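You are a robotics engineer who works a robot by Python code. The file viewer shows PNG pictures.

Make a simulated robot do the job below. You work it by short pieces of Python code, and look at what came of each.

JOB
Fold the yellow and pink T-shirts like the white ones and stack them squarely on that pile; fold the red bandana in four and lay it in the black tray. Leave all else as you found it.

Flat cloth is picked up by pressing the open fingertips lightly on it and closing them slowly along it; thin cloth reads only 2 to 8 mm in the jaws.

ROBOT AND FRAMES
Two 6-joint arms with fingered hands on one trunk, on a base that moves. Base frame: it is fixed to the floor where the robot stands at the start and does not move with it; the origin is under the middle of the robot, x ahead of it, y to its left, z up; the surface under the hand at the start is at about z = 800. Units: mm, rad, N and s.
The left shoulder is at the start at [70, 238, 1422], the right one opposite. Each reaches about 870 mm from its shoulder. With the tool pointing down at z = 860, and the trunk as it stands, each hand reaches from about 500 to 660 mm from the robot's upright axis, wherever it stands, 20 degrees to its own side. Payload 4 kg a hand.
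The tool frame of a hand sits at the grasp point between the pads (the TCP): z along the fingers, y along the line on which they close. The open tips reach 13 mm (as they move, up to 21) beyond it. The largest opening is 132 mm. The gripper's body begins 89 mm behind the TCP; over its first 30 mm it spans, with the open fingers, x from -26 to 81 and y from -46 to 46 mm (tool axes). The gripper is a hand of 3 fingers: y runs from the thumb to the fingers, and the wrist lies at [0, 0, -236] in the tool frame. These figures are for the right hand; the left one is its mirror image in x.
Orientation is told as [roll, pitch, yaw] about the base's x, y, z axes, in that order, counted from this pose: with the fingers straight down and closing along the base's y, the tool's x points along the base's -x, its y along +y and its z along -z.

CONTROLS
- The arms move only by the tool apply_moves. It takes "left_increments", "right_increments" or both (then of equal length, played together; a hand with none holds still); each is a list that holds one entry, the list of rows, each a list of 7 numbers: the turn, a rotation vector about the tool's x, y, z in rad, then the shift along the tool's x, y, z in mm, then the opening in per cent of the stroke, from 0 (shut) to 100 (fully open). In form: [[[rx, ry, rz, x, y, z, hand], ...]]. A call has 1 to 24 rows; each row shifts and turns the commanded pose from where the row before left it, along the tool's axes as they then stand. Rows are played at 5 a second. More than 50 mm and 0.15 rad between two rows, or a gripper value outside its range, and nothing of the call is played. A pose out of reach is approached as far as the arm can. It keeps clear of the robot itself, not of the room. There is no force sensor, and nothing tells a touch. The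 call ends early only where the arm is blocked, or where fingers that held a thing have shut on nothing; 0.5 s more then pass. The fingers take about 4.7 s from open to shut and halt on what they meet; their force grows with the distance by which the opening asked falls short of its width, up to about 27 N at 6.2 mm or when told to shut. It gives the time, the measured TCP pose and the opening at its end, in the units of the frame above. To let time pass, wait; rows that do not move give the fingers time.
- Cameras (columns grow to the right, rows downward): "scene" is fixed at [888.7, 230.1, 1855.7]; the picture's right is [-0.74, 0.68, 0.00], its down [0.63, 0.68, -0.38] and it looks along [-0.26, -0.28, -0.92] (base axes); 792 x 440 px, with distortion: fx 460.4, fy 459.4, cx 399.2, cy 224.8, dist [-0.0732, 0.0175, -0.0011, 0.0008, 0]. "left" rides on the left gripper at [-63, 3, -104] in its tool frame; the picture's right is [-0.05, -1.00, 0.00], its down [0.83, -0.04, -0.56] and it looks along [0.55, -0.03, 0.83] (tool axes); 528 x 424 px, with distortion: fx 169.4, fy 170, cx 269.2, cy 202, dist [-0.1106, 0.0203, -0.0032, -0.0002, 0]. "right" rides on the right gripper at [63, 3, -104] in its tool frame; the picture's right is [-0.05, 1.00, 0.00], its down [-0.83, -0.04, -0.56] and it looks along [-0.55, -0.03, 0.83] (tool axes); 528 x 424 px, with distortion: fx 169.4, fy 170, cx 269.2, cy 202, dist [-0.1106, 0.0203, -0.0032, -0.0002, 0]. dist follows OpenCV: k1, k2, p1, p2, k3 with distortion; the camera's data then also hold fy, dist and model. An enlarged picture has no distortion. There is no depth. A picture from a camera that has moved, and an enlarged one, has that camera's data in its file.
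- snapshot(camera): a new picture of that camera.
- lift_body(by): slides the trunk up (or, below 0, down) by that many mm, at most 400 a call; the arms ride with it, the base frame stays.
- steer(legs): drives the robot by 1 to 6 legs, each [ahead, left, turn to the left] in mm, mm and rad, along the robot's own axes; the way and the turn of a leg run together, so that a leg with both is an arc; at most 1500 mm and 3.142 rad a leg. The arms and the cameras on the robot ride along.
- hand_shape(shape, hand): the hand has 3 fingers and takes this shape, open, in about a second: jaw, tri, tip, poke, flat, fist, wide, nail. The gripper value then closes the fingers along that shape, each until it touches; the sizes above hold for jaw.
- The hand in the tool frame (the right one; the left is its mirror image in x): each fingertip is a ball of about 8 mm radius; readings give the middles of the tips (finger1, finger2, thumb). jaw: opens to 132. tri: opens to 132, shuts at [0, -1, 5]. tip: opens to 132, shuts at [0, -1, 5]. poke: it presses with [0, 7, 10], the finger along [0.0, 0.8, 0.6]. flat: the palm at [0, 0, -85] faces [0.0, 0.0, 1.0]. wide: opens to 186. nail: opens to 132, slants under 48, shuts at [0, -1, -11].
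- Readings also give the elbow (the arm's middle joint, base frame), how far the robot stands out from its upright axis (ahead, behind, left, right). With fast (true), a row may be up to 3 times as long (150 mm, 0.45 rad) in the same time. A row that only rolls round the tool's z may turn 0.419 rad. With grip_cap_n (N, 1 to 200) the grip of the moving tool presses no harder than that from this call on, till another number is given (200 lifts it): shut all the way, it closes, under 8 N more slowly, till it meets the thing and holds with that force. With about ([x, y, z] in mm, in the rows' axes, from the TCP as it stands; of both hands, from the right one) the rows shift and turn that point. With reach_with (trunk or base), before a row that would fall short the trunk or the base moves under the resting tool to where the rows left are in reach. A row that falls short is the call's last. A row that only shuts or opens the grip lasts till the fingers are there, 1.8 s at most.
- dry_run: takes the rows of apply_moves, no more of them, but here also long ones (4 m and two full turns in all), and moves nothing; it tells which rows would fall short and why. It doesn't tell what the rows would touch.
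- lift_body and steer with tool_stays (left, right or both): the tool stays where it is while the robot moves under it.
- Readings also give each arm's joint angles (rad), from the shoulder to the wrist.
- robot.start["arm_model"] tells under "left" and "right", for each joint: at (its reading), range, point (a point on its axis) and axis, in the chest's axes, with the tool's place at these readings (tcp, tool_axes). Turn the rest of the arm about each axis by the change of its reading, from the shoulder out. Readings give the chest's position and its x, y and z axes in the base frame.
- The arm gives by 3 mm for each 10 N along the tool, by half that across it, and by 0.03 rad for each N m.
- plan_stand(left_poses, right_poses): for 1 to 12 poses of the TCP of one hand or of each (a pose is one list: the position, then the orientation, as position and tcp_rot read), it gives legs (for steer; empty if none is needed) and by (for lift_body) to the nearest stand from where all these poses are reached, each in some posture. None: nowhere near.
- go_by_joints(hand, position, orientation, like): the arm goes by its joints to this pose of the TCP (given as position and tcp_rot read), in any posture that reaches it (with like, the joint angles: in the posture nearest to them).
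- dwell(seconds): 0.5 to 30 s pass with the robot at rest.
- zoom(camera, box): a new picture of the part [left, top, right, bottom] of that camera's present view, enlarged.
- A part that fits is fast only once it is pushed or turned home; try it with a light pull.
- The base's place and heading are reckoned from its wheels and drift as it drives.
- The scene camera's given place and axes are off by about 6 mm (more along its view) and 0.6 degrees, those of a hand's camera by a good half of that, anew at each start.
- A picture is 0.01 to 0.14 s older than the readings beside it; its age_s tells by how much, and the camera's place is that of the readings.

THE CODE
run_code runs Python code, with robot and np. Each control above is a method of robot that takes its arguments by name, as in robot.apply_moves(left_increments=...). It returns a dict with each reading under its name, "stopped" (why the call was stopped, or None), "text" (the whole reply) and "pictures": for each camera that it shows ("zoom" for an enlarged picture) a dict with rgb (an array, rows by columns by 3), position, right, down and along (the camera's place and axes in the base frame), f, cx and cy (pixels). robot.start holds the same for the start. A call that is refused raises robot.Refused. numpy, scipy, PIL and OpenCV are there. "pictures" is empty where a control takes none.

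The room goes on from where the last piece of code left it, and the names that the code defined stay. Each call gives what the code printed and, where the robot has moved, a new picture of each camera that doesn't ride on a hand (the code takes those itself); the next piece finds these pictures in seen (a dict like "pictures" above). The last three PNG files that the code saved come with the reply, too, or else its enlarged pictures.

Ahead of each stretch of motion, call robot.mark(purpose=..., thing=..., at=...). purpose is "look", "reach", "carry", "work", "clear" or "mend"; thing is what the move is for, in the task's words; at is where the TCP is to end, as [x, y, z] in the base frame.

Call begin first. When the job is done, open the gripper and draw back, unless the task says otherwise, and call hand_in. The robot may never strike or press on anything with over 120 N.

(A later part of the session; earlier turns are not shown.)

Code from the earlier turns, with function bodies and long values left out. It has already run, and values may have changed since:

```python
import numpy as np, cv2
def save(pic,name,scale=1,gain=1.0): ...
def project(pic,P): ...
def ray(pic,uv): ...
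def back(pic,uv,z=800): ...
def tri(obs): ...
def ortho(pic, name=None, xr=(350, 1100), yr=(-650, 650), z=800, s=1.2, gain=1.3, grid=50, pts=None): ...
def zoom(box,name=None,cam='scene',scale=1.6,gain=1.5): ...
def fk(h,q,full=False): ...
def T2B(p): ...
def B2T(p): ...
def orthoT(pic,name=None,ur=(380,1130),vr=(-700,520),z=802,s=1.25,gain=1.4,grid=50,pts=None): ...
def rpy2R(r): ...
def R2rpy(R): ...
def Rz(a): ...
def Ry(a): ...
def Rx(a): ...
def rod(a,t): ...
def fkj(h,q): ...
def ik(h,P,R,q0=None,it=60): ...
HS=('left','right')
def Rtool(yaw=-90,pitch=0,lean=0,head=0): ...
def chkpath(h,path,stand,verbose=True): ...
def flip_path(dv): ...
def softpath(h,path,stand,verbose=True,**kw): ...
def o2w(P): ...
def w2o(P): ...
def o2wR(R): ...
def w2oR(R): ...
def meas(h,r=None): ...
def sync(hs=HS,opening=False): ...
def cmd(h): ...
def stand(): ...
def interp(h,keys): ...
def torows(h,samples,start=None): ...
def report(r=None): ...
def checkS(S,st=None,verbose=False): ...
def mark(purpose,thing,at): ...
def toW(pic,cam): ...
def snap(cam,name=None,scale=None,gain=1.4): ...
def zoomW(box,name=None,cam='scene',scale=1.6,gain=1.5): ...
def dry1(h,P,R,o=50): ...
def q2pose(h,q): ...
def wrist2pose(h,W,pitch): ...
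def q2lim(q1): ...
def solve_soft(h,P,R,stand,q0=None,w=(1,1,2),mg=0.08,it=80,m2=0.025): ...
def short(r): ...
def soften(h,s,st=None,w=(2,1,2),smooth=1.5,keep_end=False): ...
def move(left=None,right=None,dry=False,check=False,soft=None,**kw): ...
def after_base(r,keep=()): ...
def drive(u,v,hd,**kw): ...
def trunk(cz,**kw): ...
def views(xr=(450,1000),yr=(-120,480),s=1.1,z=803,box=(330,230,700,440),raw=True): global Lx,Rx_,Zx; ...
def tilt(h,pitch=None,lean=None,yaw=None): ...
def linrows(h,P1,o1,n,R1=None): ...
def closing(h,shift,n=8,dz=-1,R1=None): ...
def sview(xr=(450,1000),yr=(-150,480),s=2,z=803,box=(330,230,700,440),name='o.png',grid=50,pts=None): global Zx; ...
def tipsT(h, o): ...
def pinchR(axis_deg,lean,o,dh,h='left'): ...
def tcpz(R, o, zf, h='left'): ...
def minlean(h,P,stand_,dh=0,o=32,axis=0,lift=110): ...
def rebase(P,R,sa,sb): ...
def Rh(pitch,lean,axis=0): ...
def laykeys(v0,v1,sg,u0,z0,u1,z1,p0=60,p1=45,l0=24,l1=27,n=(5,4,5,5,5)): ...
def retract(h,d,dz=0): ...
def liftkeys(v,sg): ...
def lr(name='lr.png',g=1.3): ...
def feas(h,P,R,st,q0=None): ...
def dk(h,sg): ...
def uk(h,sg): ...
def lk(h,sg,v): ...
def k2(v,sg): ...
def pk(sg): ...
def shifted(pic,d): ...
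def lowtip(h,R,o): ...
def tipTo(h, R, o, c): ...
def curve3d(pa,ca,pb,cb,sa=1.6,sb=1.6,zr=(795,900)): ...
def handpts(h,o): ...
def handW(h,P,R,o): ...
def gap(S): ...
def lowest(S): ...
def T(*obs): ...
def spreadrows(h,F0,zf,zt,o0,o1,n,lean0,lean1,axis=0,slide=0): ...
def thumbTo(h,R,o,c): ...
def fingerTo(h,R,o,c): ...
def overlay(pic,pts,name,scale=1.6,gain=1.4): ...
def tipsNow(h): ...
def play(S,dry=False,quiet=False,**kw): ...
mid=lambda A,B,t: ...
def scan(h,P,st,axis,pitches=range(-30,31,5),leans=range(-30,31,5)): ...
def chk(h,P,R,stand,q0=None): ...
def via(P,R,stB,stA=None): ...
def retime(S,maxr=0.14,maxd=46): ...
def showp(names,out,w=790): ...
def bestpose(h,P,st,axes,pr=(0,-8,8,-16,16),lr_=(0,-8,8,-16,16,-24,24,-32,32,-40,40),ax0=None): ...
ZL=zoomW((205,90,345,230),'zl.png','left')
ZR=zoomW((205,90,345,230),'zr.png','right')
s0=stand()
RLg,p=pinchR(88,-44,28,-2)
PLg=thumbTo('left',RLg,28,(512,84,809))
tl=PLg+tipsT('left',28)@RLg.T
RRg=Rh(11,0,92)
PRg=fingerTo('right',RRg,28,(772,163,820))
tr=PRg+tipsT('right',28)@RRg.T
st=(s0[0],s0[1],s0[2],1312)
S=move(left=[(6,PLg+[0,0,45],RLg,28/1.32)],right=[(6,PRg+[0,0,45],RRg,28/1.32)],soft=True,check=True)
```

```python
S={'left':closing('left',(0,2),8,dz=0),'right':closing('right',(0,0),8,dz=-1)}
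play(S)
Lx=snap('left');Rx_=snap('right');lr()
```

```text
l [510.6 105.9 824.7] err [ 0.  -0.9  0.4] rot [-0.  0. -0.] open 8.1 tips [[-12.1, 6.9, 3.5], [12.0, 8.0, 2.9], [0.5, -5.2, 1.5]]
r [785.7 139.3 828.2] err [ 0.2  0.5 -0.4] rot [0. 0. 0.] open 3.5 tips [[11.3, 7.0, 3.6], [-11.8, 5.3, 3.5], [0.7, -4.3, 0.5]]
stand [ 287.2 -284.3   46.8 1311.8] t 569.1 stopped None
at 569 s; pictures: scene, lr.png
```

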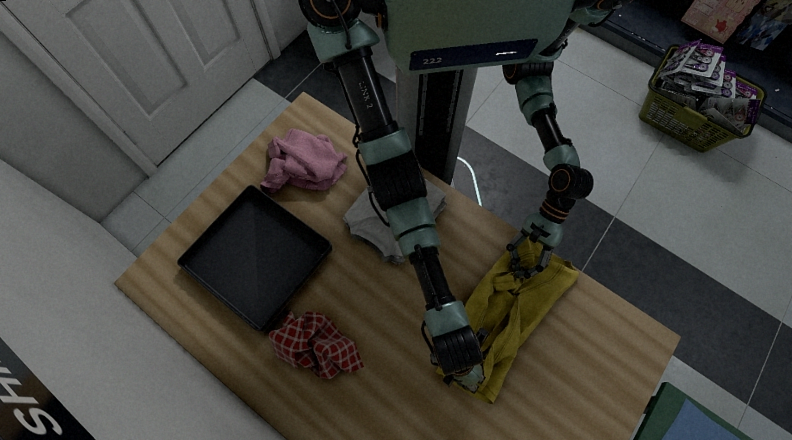

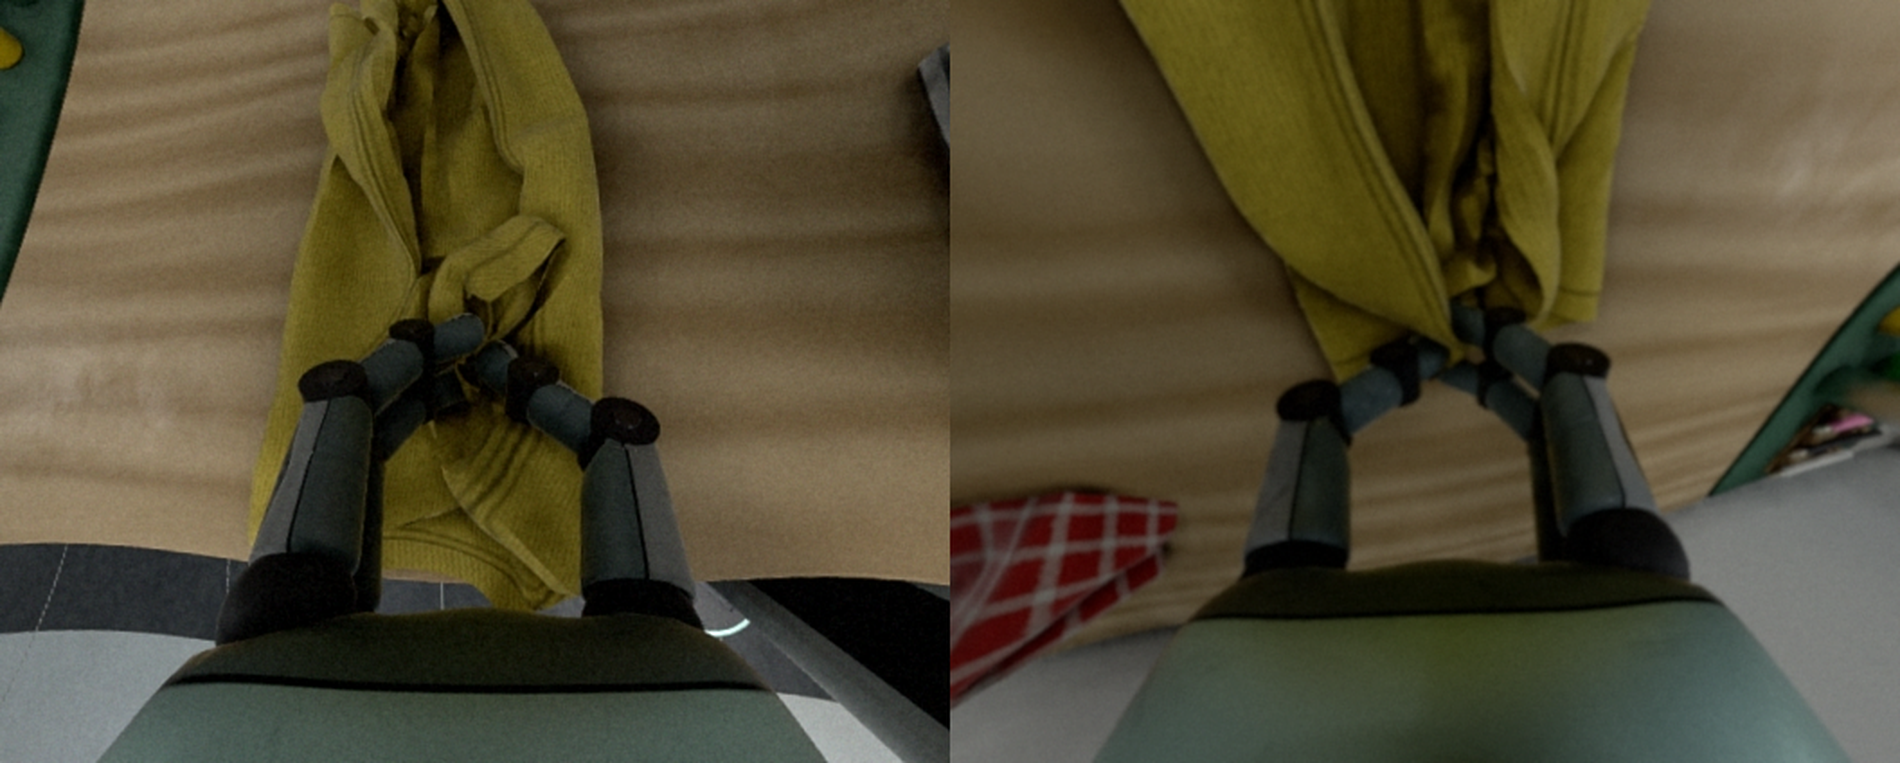

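```python
mark('mend','yellow T-shirt',(510,106,995))
trunk(1482)
Lx=snap('left');Rx_=snap('right');lr(); Zx=zoomW((370,200,660,440),'z1.png')
```

```text
l [510.7 107.  993.6] err [0. 0. 0.] rot [0. 0. 0.] open 7.3 tips [[-12.1, 6.9, 3.5], [12.0, 8.0, 2.9], [0.5, -5.2, 1.5]]
r [786.  138.9 998.1] err [0. 0. 0.] rot [0. 0. 0.] open 2.4 tips [[11.3, 7.0, 3.6], [-12.0, 4.2, 2.9], [0.7, -4.3, 0.5]]
stand [ 287.2 -284.3   46.8 1482.4] t 572.1 stopped None
at 573 s; pictures: scene, lr.png, z1.png
```

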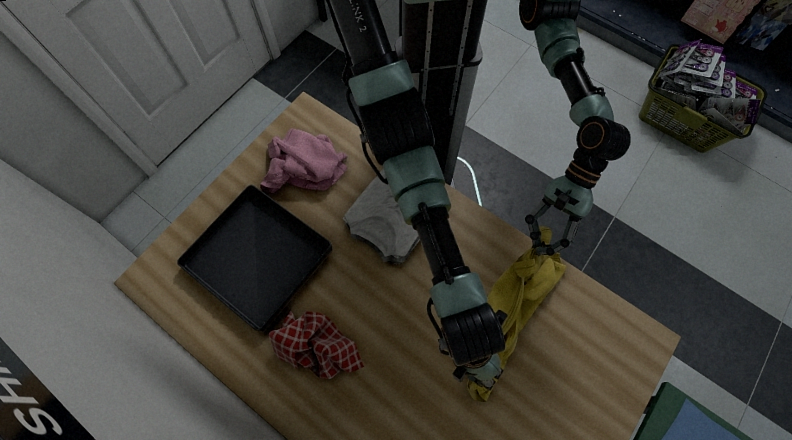

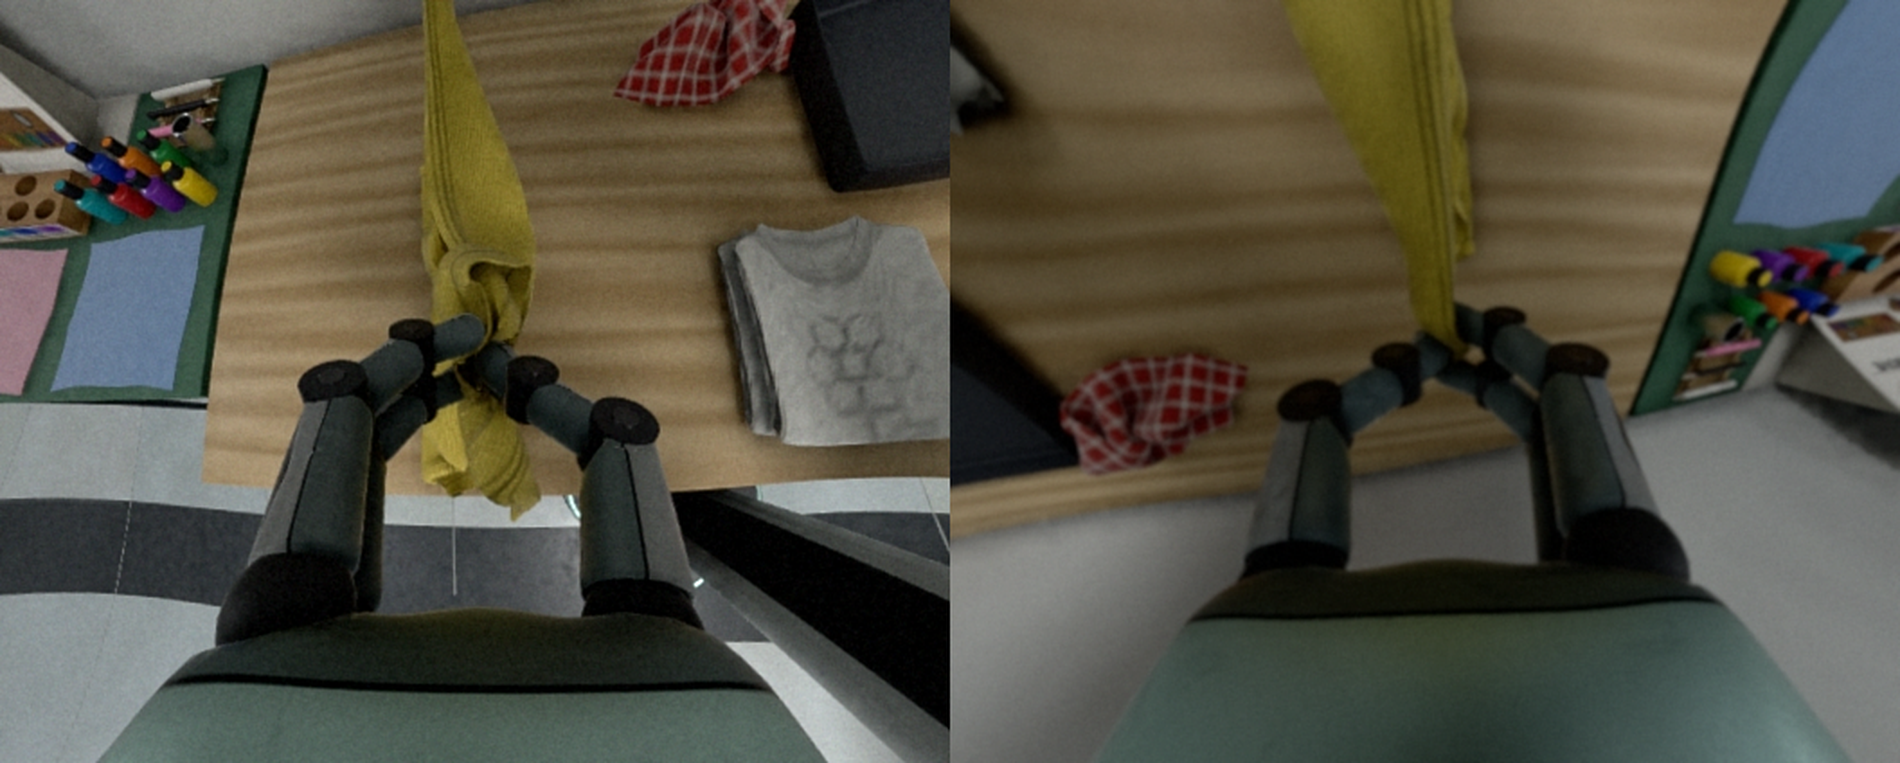

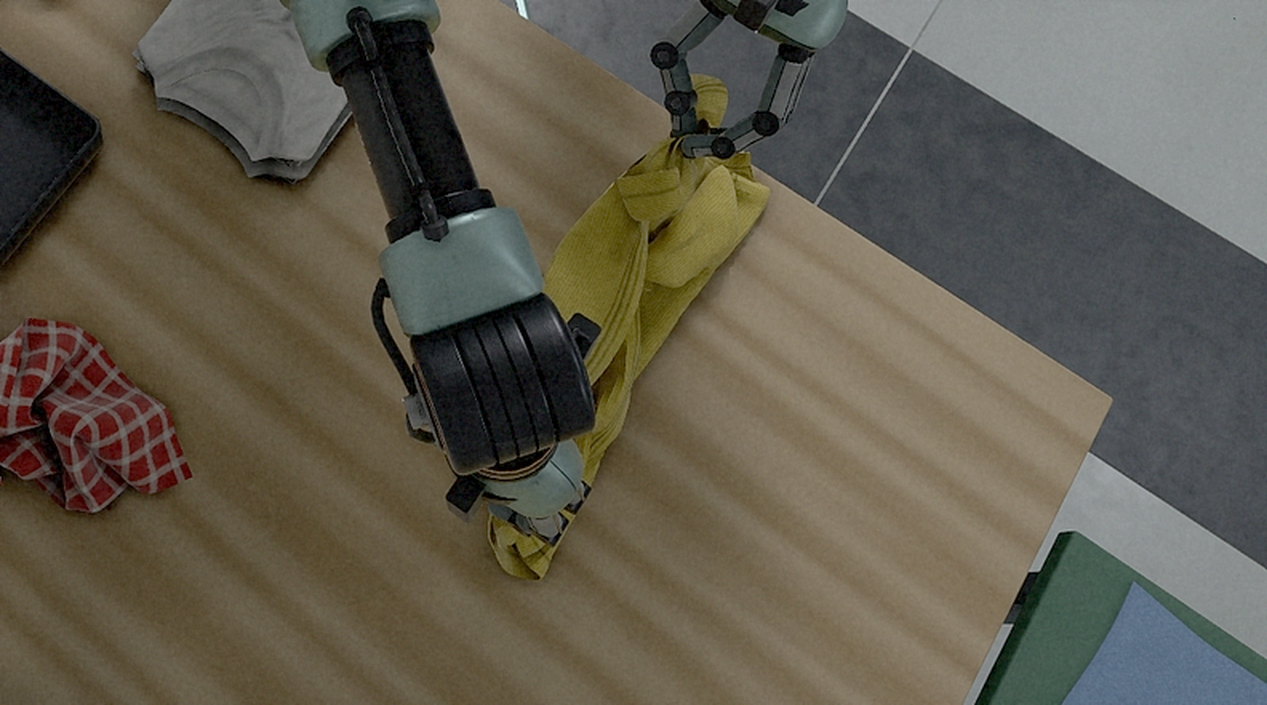

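```python
def rel(x,y,z,st=None):
    st=st or stand(); return Rz(np.radians(st[2]))@np.array([x,y,z],float)+[st[0],st[1],0]
hd=stand()[2]
kl=[(7,rel(490,128,1120),Rh(22,-28,hd+28),0),(9,rel(630,146,1308),Rh(52,-12,hd),0)]
kr=[(7,rel(640,-105,1090),Rh(24,4,hd+28),0),(9,rel(630,-146,1238),Rh(48,6,hd),0)]
S=move(left=kl,right=kr,soft=True,check=True); print([int(np.linalg.norm(a[0]-b[0])) for a,b in zip(S['left'],S['right'])])
mark('mend','yellow T-shirt',kl[-1][1])
play(S)
Lx=snap('left');Rx_=snap('right');lr(); Zx=zoomW((370,180,700,440),'z1.png')
```

```text
left rows 16 max step 32.5 0.091 max dq 0.08 margin (np.float64(0.02), 4, [-0.17, -0.14, 0.0, 2.13, 0.31, -1.41, 0.43])
right rows 16 max step 21.1 0.08 max dq 0.11 margin (np.float64(0.03), 14, [0.37, -0.14, 0.0, 1.94, 0.14, -1.52, -0.09])
[276, 275, 275, 275, 276, 277, 278, 279, 279, 280, 281, 284, 288, 293, 297, 300]
l [ 611.9  274.5 1308.1] err [-0.6 -0.1  0.1] rot [ 0.   -0.01 -0.  ] open 7.0 tips [[-12.1, 6.9, 3.5], [12.0, 8.0, 2.9], [0.5, -5.2, 1.5]]
r [ 825.2   74.1 1238.6] err [ 0.  -0.5  0.6] rot [0. 0. 0.] open 2.2 tips [[11.3, 7.0, 3.6], [-11.8, 2.8, 2.1], [0.1, -3.4, 0.5]]
stand [ 287.2 -284.3   46.8 1482.4] t 577.2 stopped None
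at 578 s; pictures: scene, lr.png, z1.png
```

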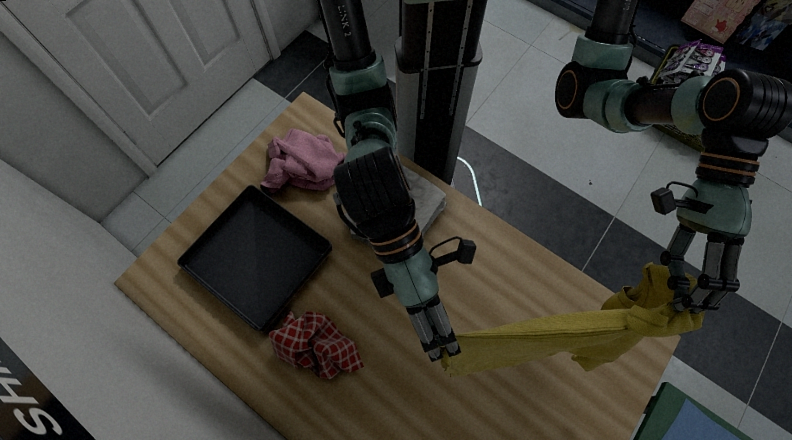

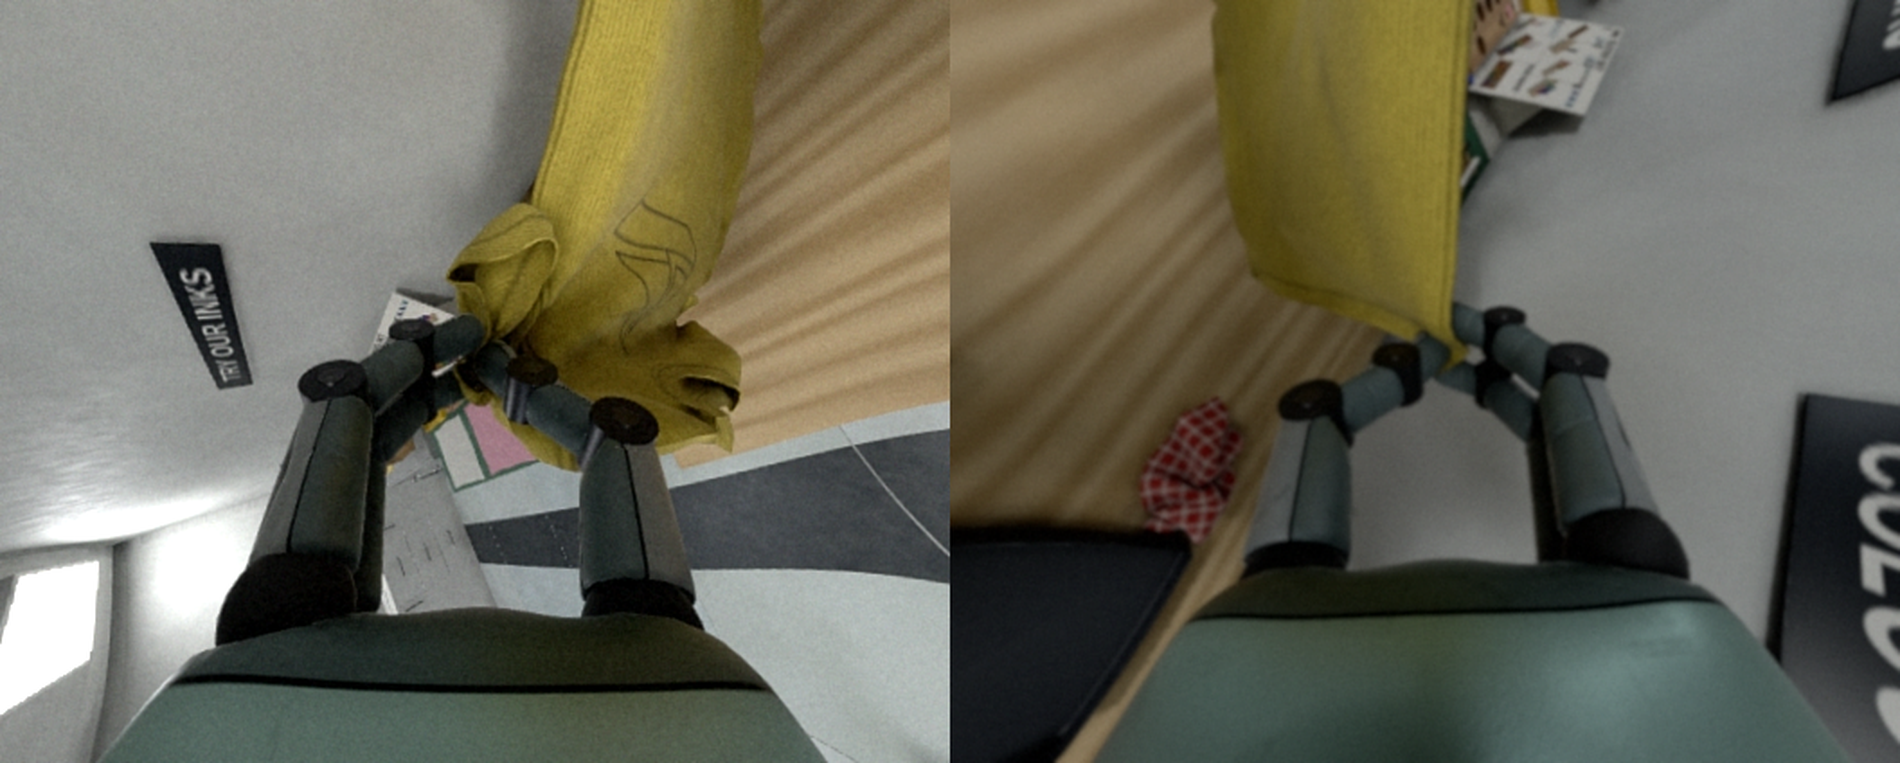

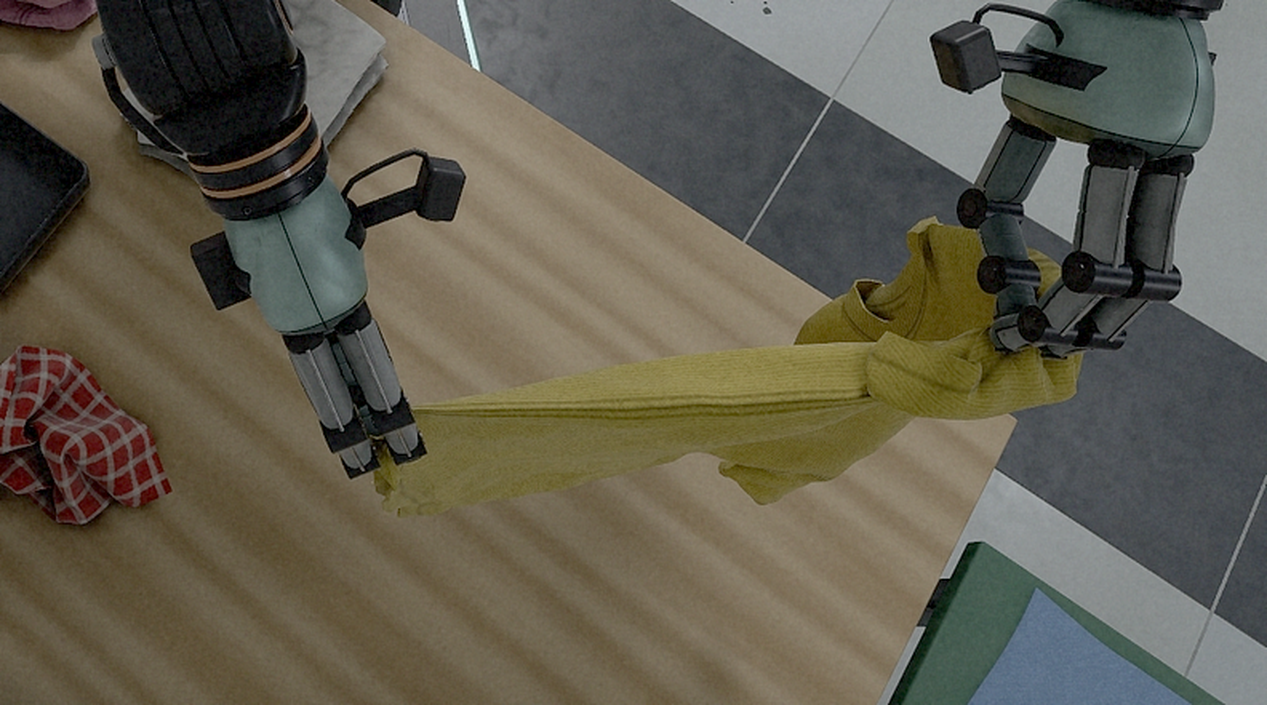

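```python
def toRel(P,st=None):
    st=st or stand(); return Rz(-np.radians(st[2]))@(np.array(P,float)-[st[0],st[1],0])
# scene offset from the two hands
for h,uv in (('right',(400,455)),('left',(1020,345))):
    print(h,project(Zx,meas(h)[0])*1.6,uv)
A=T((Zx,(866,388)),(Lx,(531*1.6/1.8,202*1.6/1.8))); print(toRel(A))
Bq=T((Zx,(925,222)),(Lx,(733*1.6/1.8,448*1.6/1.8))); print('collar tip upper',toRel(Bq))
Bq=T((Zx,(862,281)),(Lx,(740*1.6/1.8,392*1.6/1.8))); print('collar tip lower',toRel(Bq))
ZL=zoomW((230,60,450,290),'zl.png','left')
```

```text
right [389.08 472.11] (400, 455)
left [1025.14  341.98] (1020, 345)
[ 661.  237. 1279.] [[4.1, 1.3], [2.7, -3.0]]
[ 635.9    84.41 1278.95]
[ 532.  240. 1221.] [[4.3, 0.8], [3.6, -2.5]]
collar tip upper [ 549.43  180.56 1221.35]
[ 543.  247. 1140.] [[3.5, 1.5], [2.8, -1.4]]
collar tip lower [ 562.    178.03 1140.24]
at 580 s; pictures: zl.png
```

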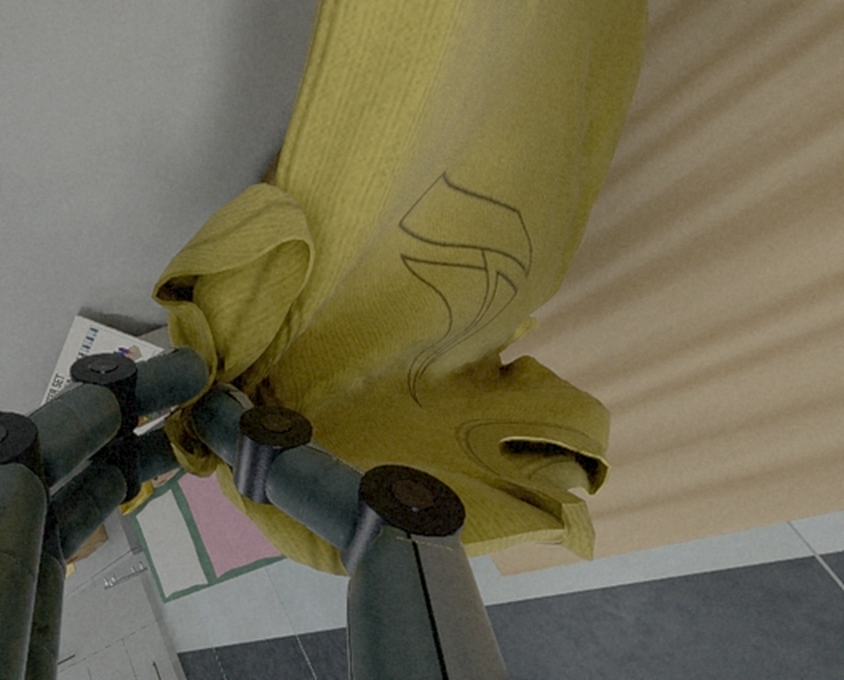

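```python
for cz in (1482,1420,1357):
    for x in (320,350,380,410):
        out=[]
        for p in (20,35,50):
            ok=[l for l in range(0,44,4) if feas('left',(x,149,832),Rh(p,-l,0),(0,0,0,cz))]
            out.append((p,ok[0] if ok else None))
        print(cz,x,out)
for x in (700,740,780,810):
    print(x,[(p,feas('left',(x,149,1220),Rh(p,-8,0),(0,0,0,1482))) for p in (40,50,60,70)])
```

```text
1482 320 [(20, 12), (35, 12), (50, 12)]
1482 350 [(20, 12), (35, 12), (50, 12)]
1482 380 [(20, 12), (35, 12), (50, 8)]
1482 410 [(20, 12), (35, 12), (50, 8)]
1420 320 [(20, 16), (35, 16), (50, 12)]
1420 350 [(20, 16), (35, 16), (50, 12)]
1420 380 [(20, 12), (35, 12), (50, 12)]
1420 410 [(20, 12), (35, 12), (50, 12)]
1357 320 [(20, 16), (35, 16), (50, 16)]
1357 350 [(20, 16), (35, 16), (50, 16)]
1357 380 [(20, 16), (35, 16), (50, 16)]
1357 410 [(20, 16), (35, 16), (50, 16)]
700 [(40, np.True_), (50, np.False_), (60, np.False_), (70, np.False_)]
740 [(40, np.True_), (50, np.True_), (60, np.True_), (70, np.False_)]
780 [(40, np.True_), (50, np.True_), (60, np.True_), (70, np.True_)]
810 [(40, np.True_), (50, np.True_), (60, np.True_), (70, np.True_)]
at 580 s; pictures: none, as the robot has not moved
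```

```python
mark('mend','yellow T-shirt',(730,321,1308))
drive(100,175,0)
Zx=zoomW((370,180,700,440),'z1.png')
```

```text
l [ 725.7  330.  1307.9] err [0. 0. 0.] rot [0. 0. 0.] open 7.0 tips [[-12.1, 6.9, 3.5], [12.0, 8.0, 2.9], [0.5, -5.2, 1.5]]
r [ 731.2   37.3 1238.7] err [0. 0. 0.] rot [0. 0. 0.] open 1.9 tips [[11.3, 7.0, 3.6], [-12.0, 3.1, 2.6], [0.1, -3.4, 0.5]]
stand [  98.   172.4    1.3 1482.4] t 583.8 stopped None
at 584 s; pictures: scene, z1.png
```

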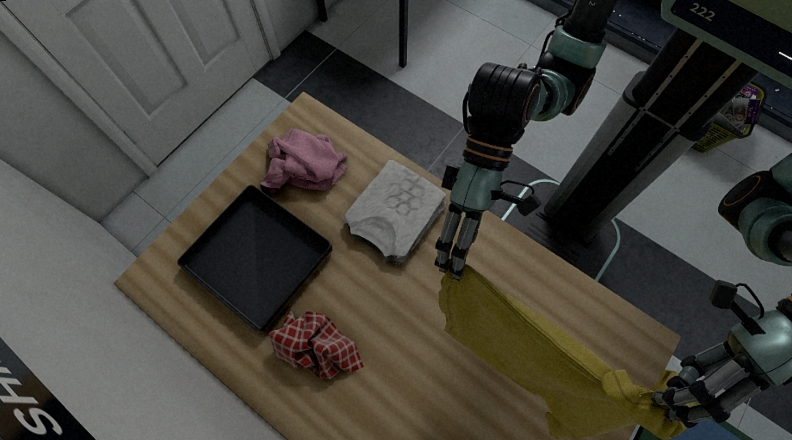

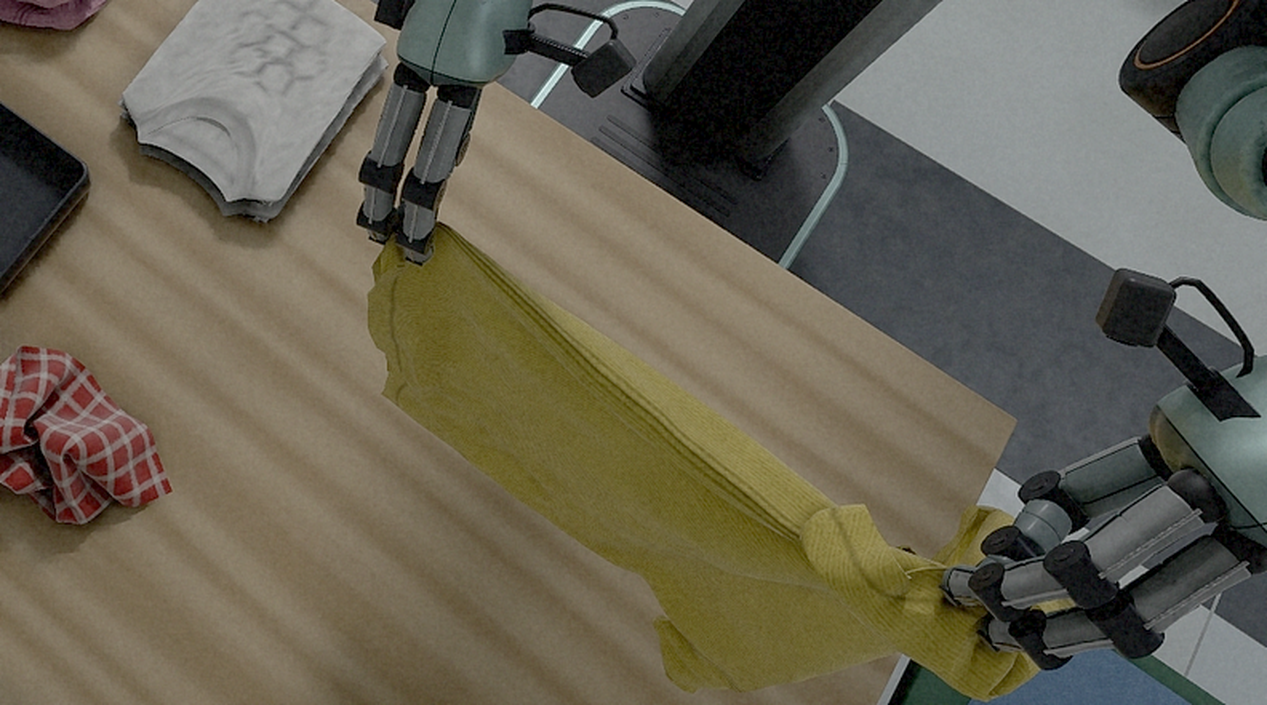

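```python
kl=[(7,(866,325,1245),Rh(52,-10,0),0),(5,(848,326,1172),Rh(50,-10,0),0),(9,(690,326,1022),Rh(42,-12,0),0)]
kr=[(7,(866,28,1218),Rh(50,6,0),0),(5,(848,28,1158),Rh(48,6,0),0),(9,(690,28,1010),Rh(42,10,0),0)]
S=move(left=kl,right=kr,soft=True,check=True); print([int(np.linalg.norm(a[0]-b[0])) for a,b in zip(S['left'],S['right'])])
mark('mend','yellow T-shirt',kl[-1][1])
play(S)
Lx=snap('left');Rx_=snap('right');lr(); Zx=zoomW((370,180,700,440),'z1.png')
```

```text
left rows 21 max step 30.8 0.022 max dq 0.13 margin (np.float64(0.03), 0, [0.49, -0.15, 0.0, 1.98, 0.12, -1.57, -0.06])
right rows 21 max step 30.9 0.036 max dq 0.11 margin (np.float64(0.03), 15, [0.33, -0.13, 0.0, 1.51, 0.02, -1.06, -0.05])
[300, 300, 299, 299, 299, 298, 298, 297, 297, 298, 298, 298, 298, 298, 298, 298, 298, 298, 298, 298, 298]
l [ 690.6  325.3 1021.3] err [ 0.6 -0.7 -0.7] rot [ 0.  0. -0.] open 7.0 tips [[-12.1, 6.9, 3.5], [12.0, 7.0, 3.8], [0.5, -5.2, 1.5]]
r [ 690.5   27.3 1009.5] err [ 0.5 -0.7 -0.5] rot [ 0. -0. -0.] open 1.9 tips [[11.3, 7.0, 3.6], [-11.9, 3.2, 2.9], [0.1, -3.4, 0.5]]
stand [  98.1  172.4    1.3 1482.4] t 589.1 stopped None
at 590 s; pictures: scene, lr.png, z1.png
```

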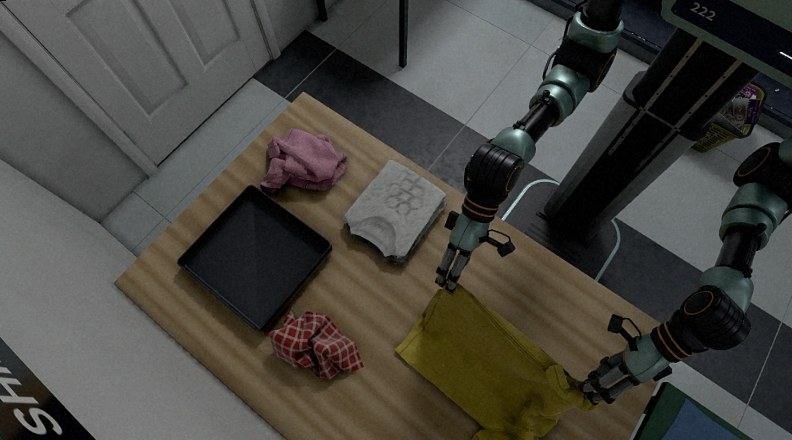

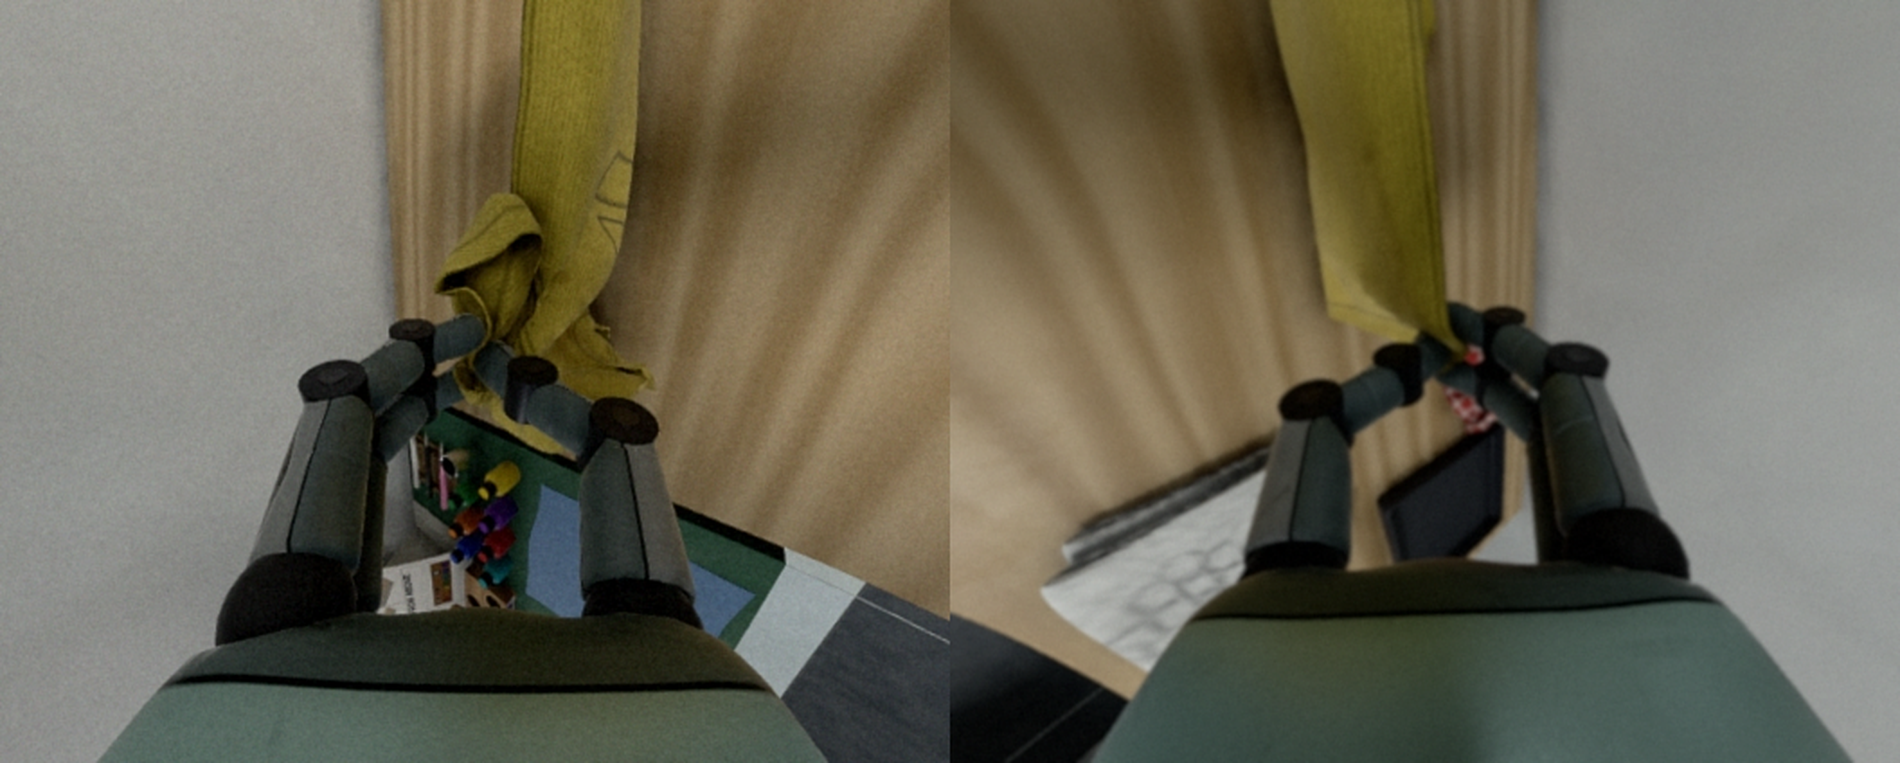

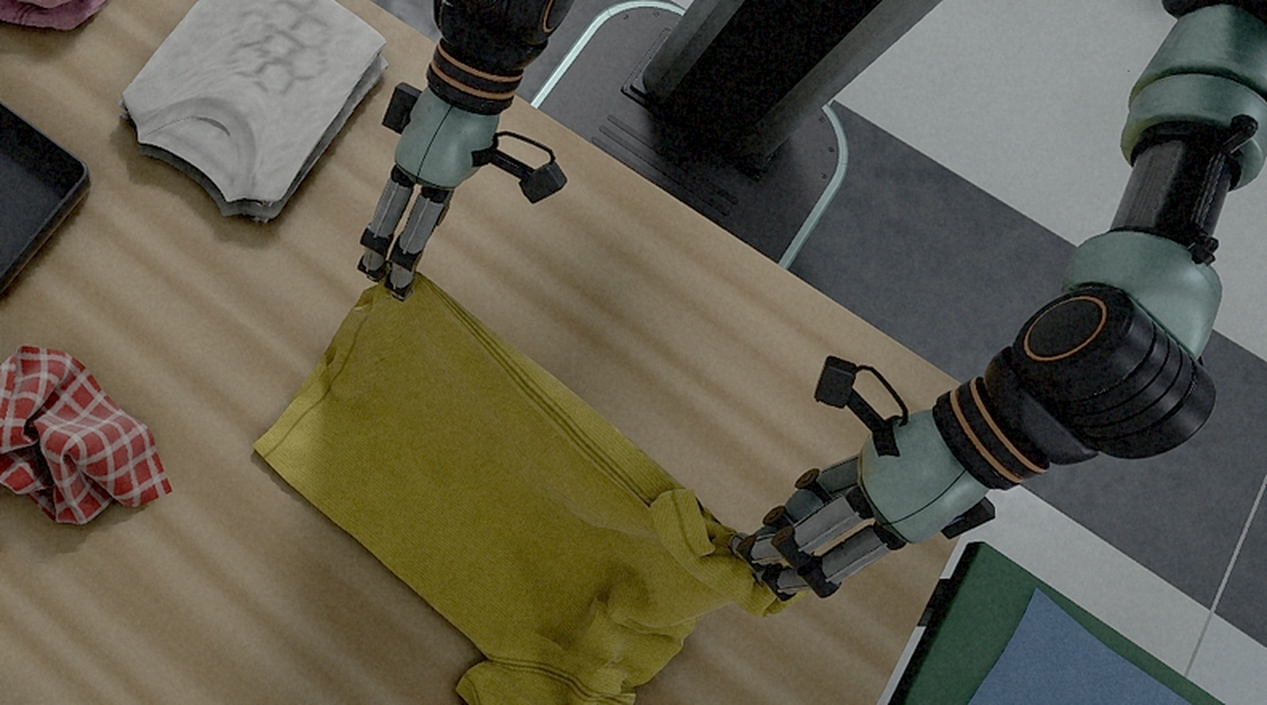

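```python
kl=[(6,(580,326,925),Rh(44,-14,0),0),(8,(440,326,834),Rh(48,-16,0),0)]
kr=[(6,(590,28,917),Rh(42,12,0),0),(8,(452,28,830),Rh(42,14,0),0)]
S=move(left=kl,right=kr,soft=True,check=True); print(lowest(S))
mark('mend','yellow T-shirt',kl[-1][1])
play(S)
views(xr=(350,950),yr=(-40,500),s=1.1,z=805,box=(370,180,700,440)); lr()
```

```text
left rows 14 max step 29.2 0.012 max dq 0.14 margin (np.float64(0.04), 2, [-0.07, -0.12, 0.0, 1.68, 0.21, -0.9, -0.24])
right rows 14 max step 27.2 0.005 max dq 0.06 margin (np.float64(0.04), 2, [-0.08, -0.12, 0.0, 1.67, 0.13, -0.87, -0.15])
{'left': [993, 978, 960, 940, 921, 906, 892, 878, 863, 850, 838, 828, 820, 814], 'right': [981, 967, 949, 931, 913, 898, 885, 871, 858, 845, 833, 823, 816, 811]}
l [440.3 325.4 834.6] err [ 0.3 -0.6  0.6] rot [ 0.  0. -0.] open 7.0 tips [[-12.1, 6.9, 3.5], [13.0, 8.2, 2.8], [0.5, -5.2, 1.5]]
r [453.   27.7 829.5] err [ 1.  -0.3 -0.5] rot [ 0.   -0.   -0.01] open 1.6 tips [[11.3, 7.0, 3.6], [-11.9, 3.2, 2.9], [0.1, -3.4, 0.5]]
stand [  98.   172.4    1.3 1482.4] t 593.5 stopped None
at 593 s; pictures: scene, z1.png, o.png, lr.png
```

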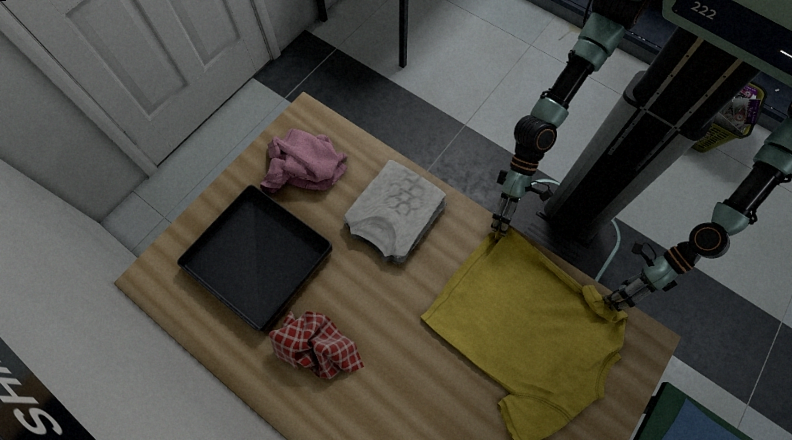

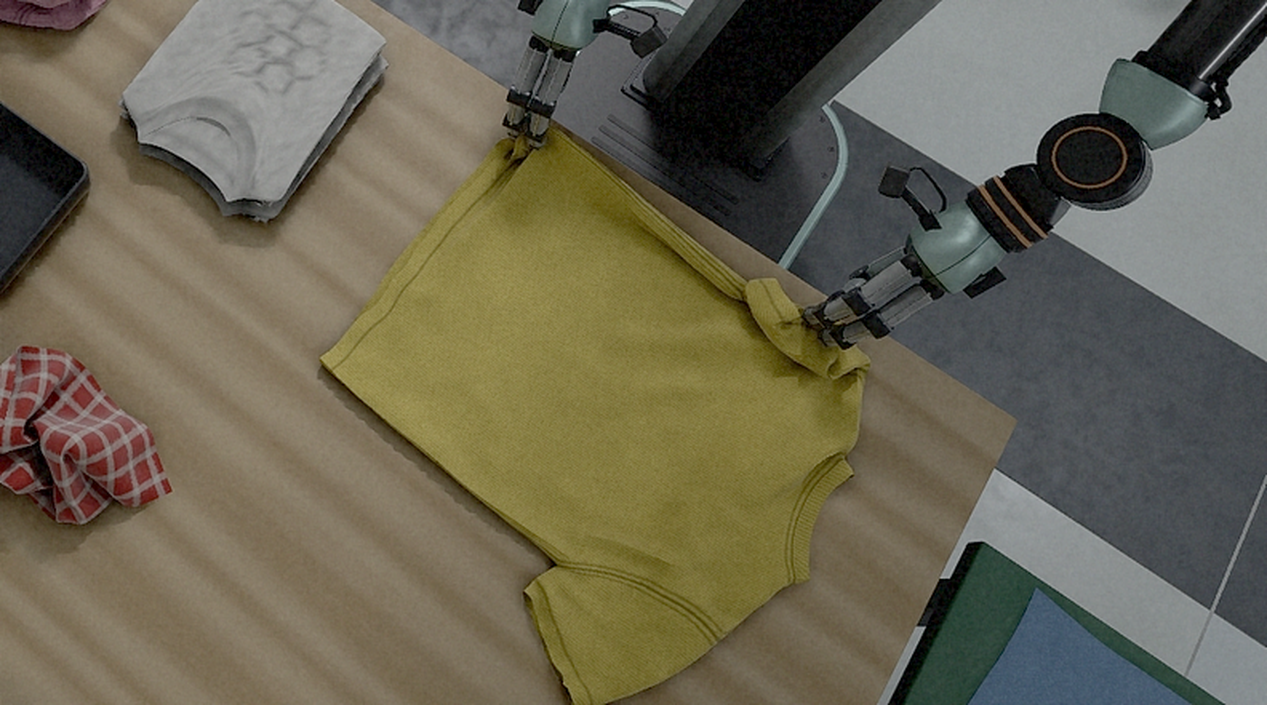

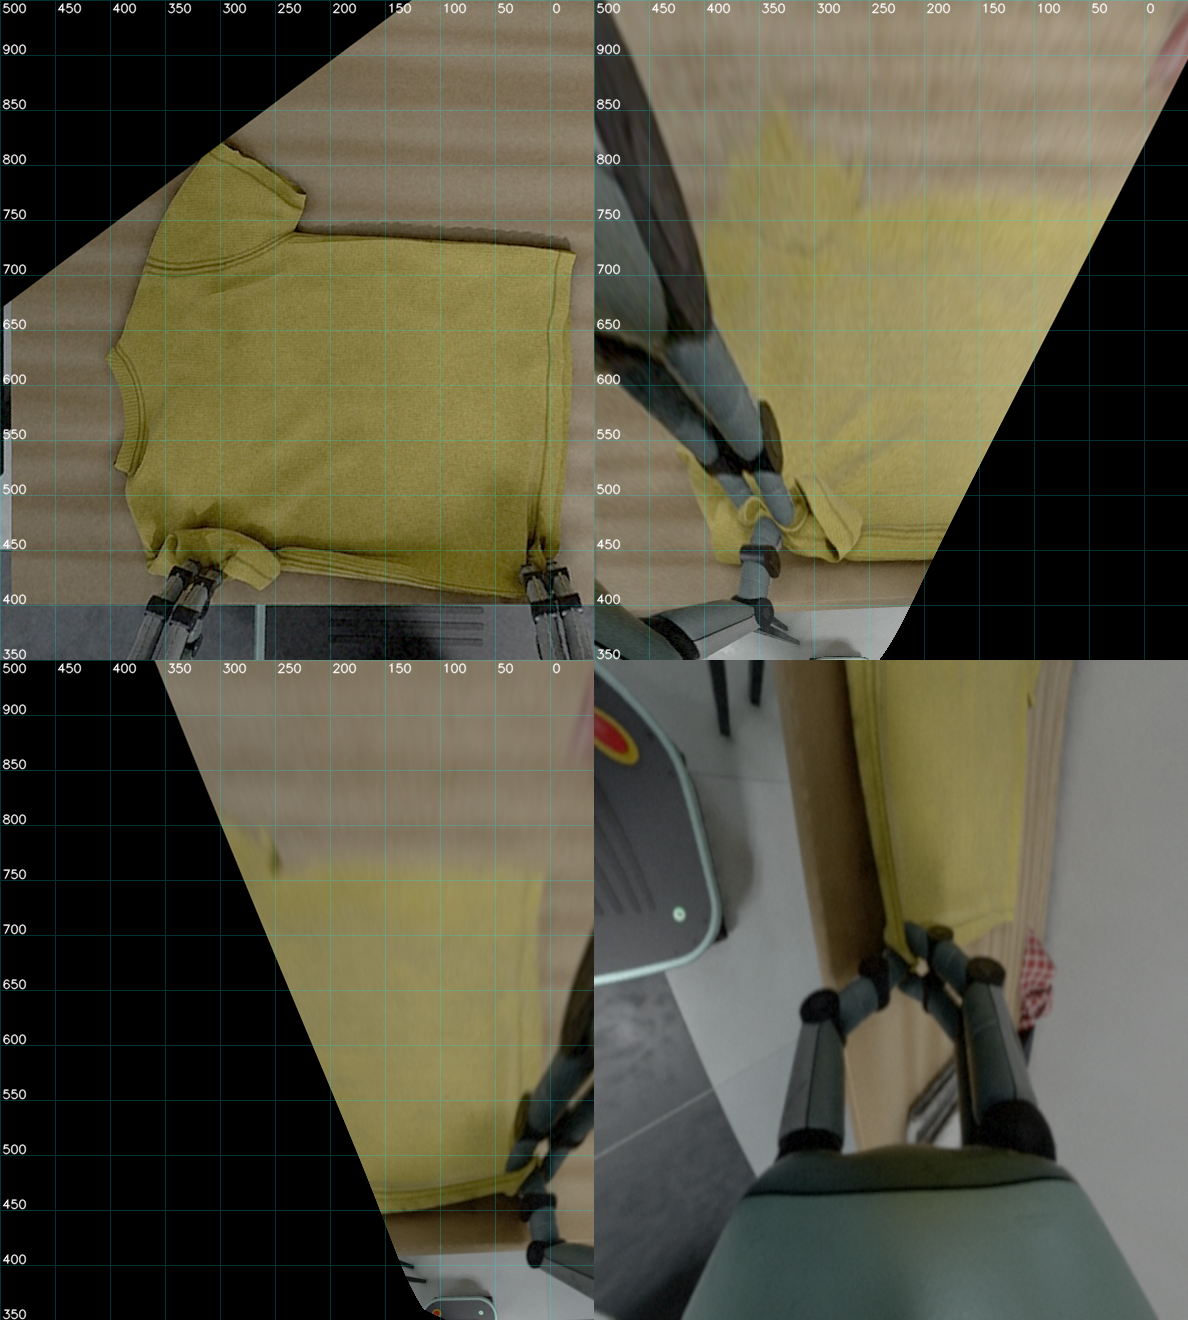

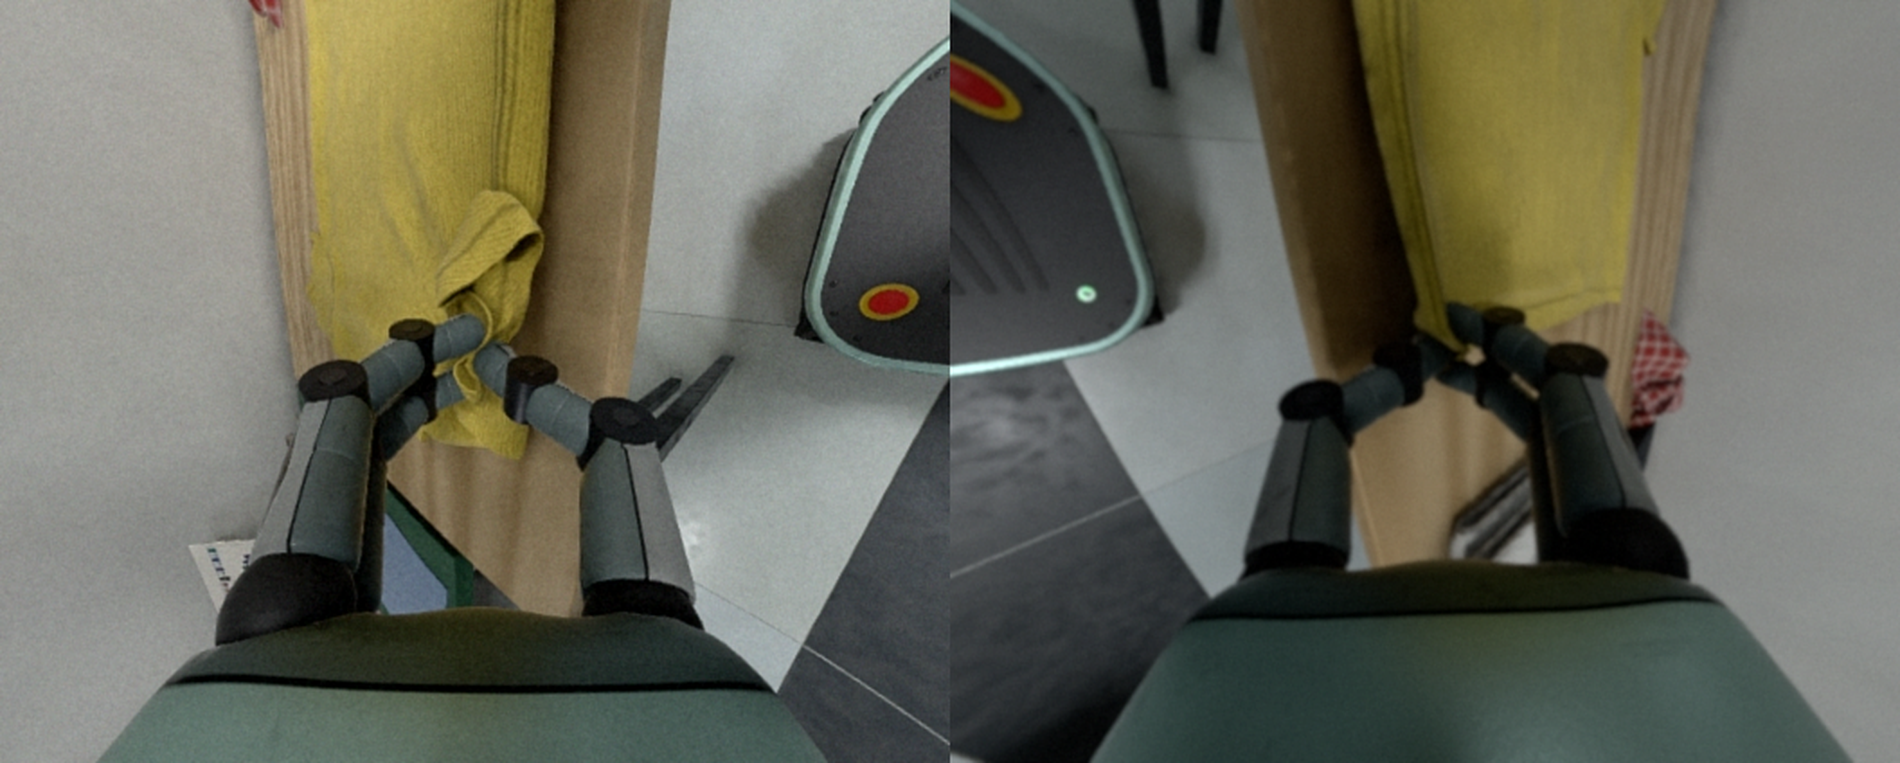

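```python
Z1=zoomW((470,205,550,265),'z2.png'); Z2=zoomW((570,270,650,330),'z3.png')
def ov2(pic,pts,name,r=8):
    overlay(pic,pts,name)
ov2(Z1,tipsNow('right'),'z2.png'); ov2(Z2,tipsNow('left'),'z3.png')
print(tipsNow('right').round(),tipsNow('left').round(),Z1['position'])
```

```text
[[459.  40. 834.]
 [459.  17. 827.]
 [451.  28. 827.]] [[445. 313. 840.]
 [450. 337. 836.]
 [438. 325. 830.]] [ 915.73   64.53 1855.7 ]
at 593 s; pictures: z2.png, z3.png
```

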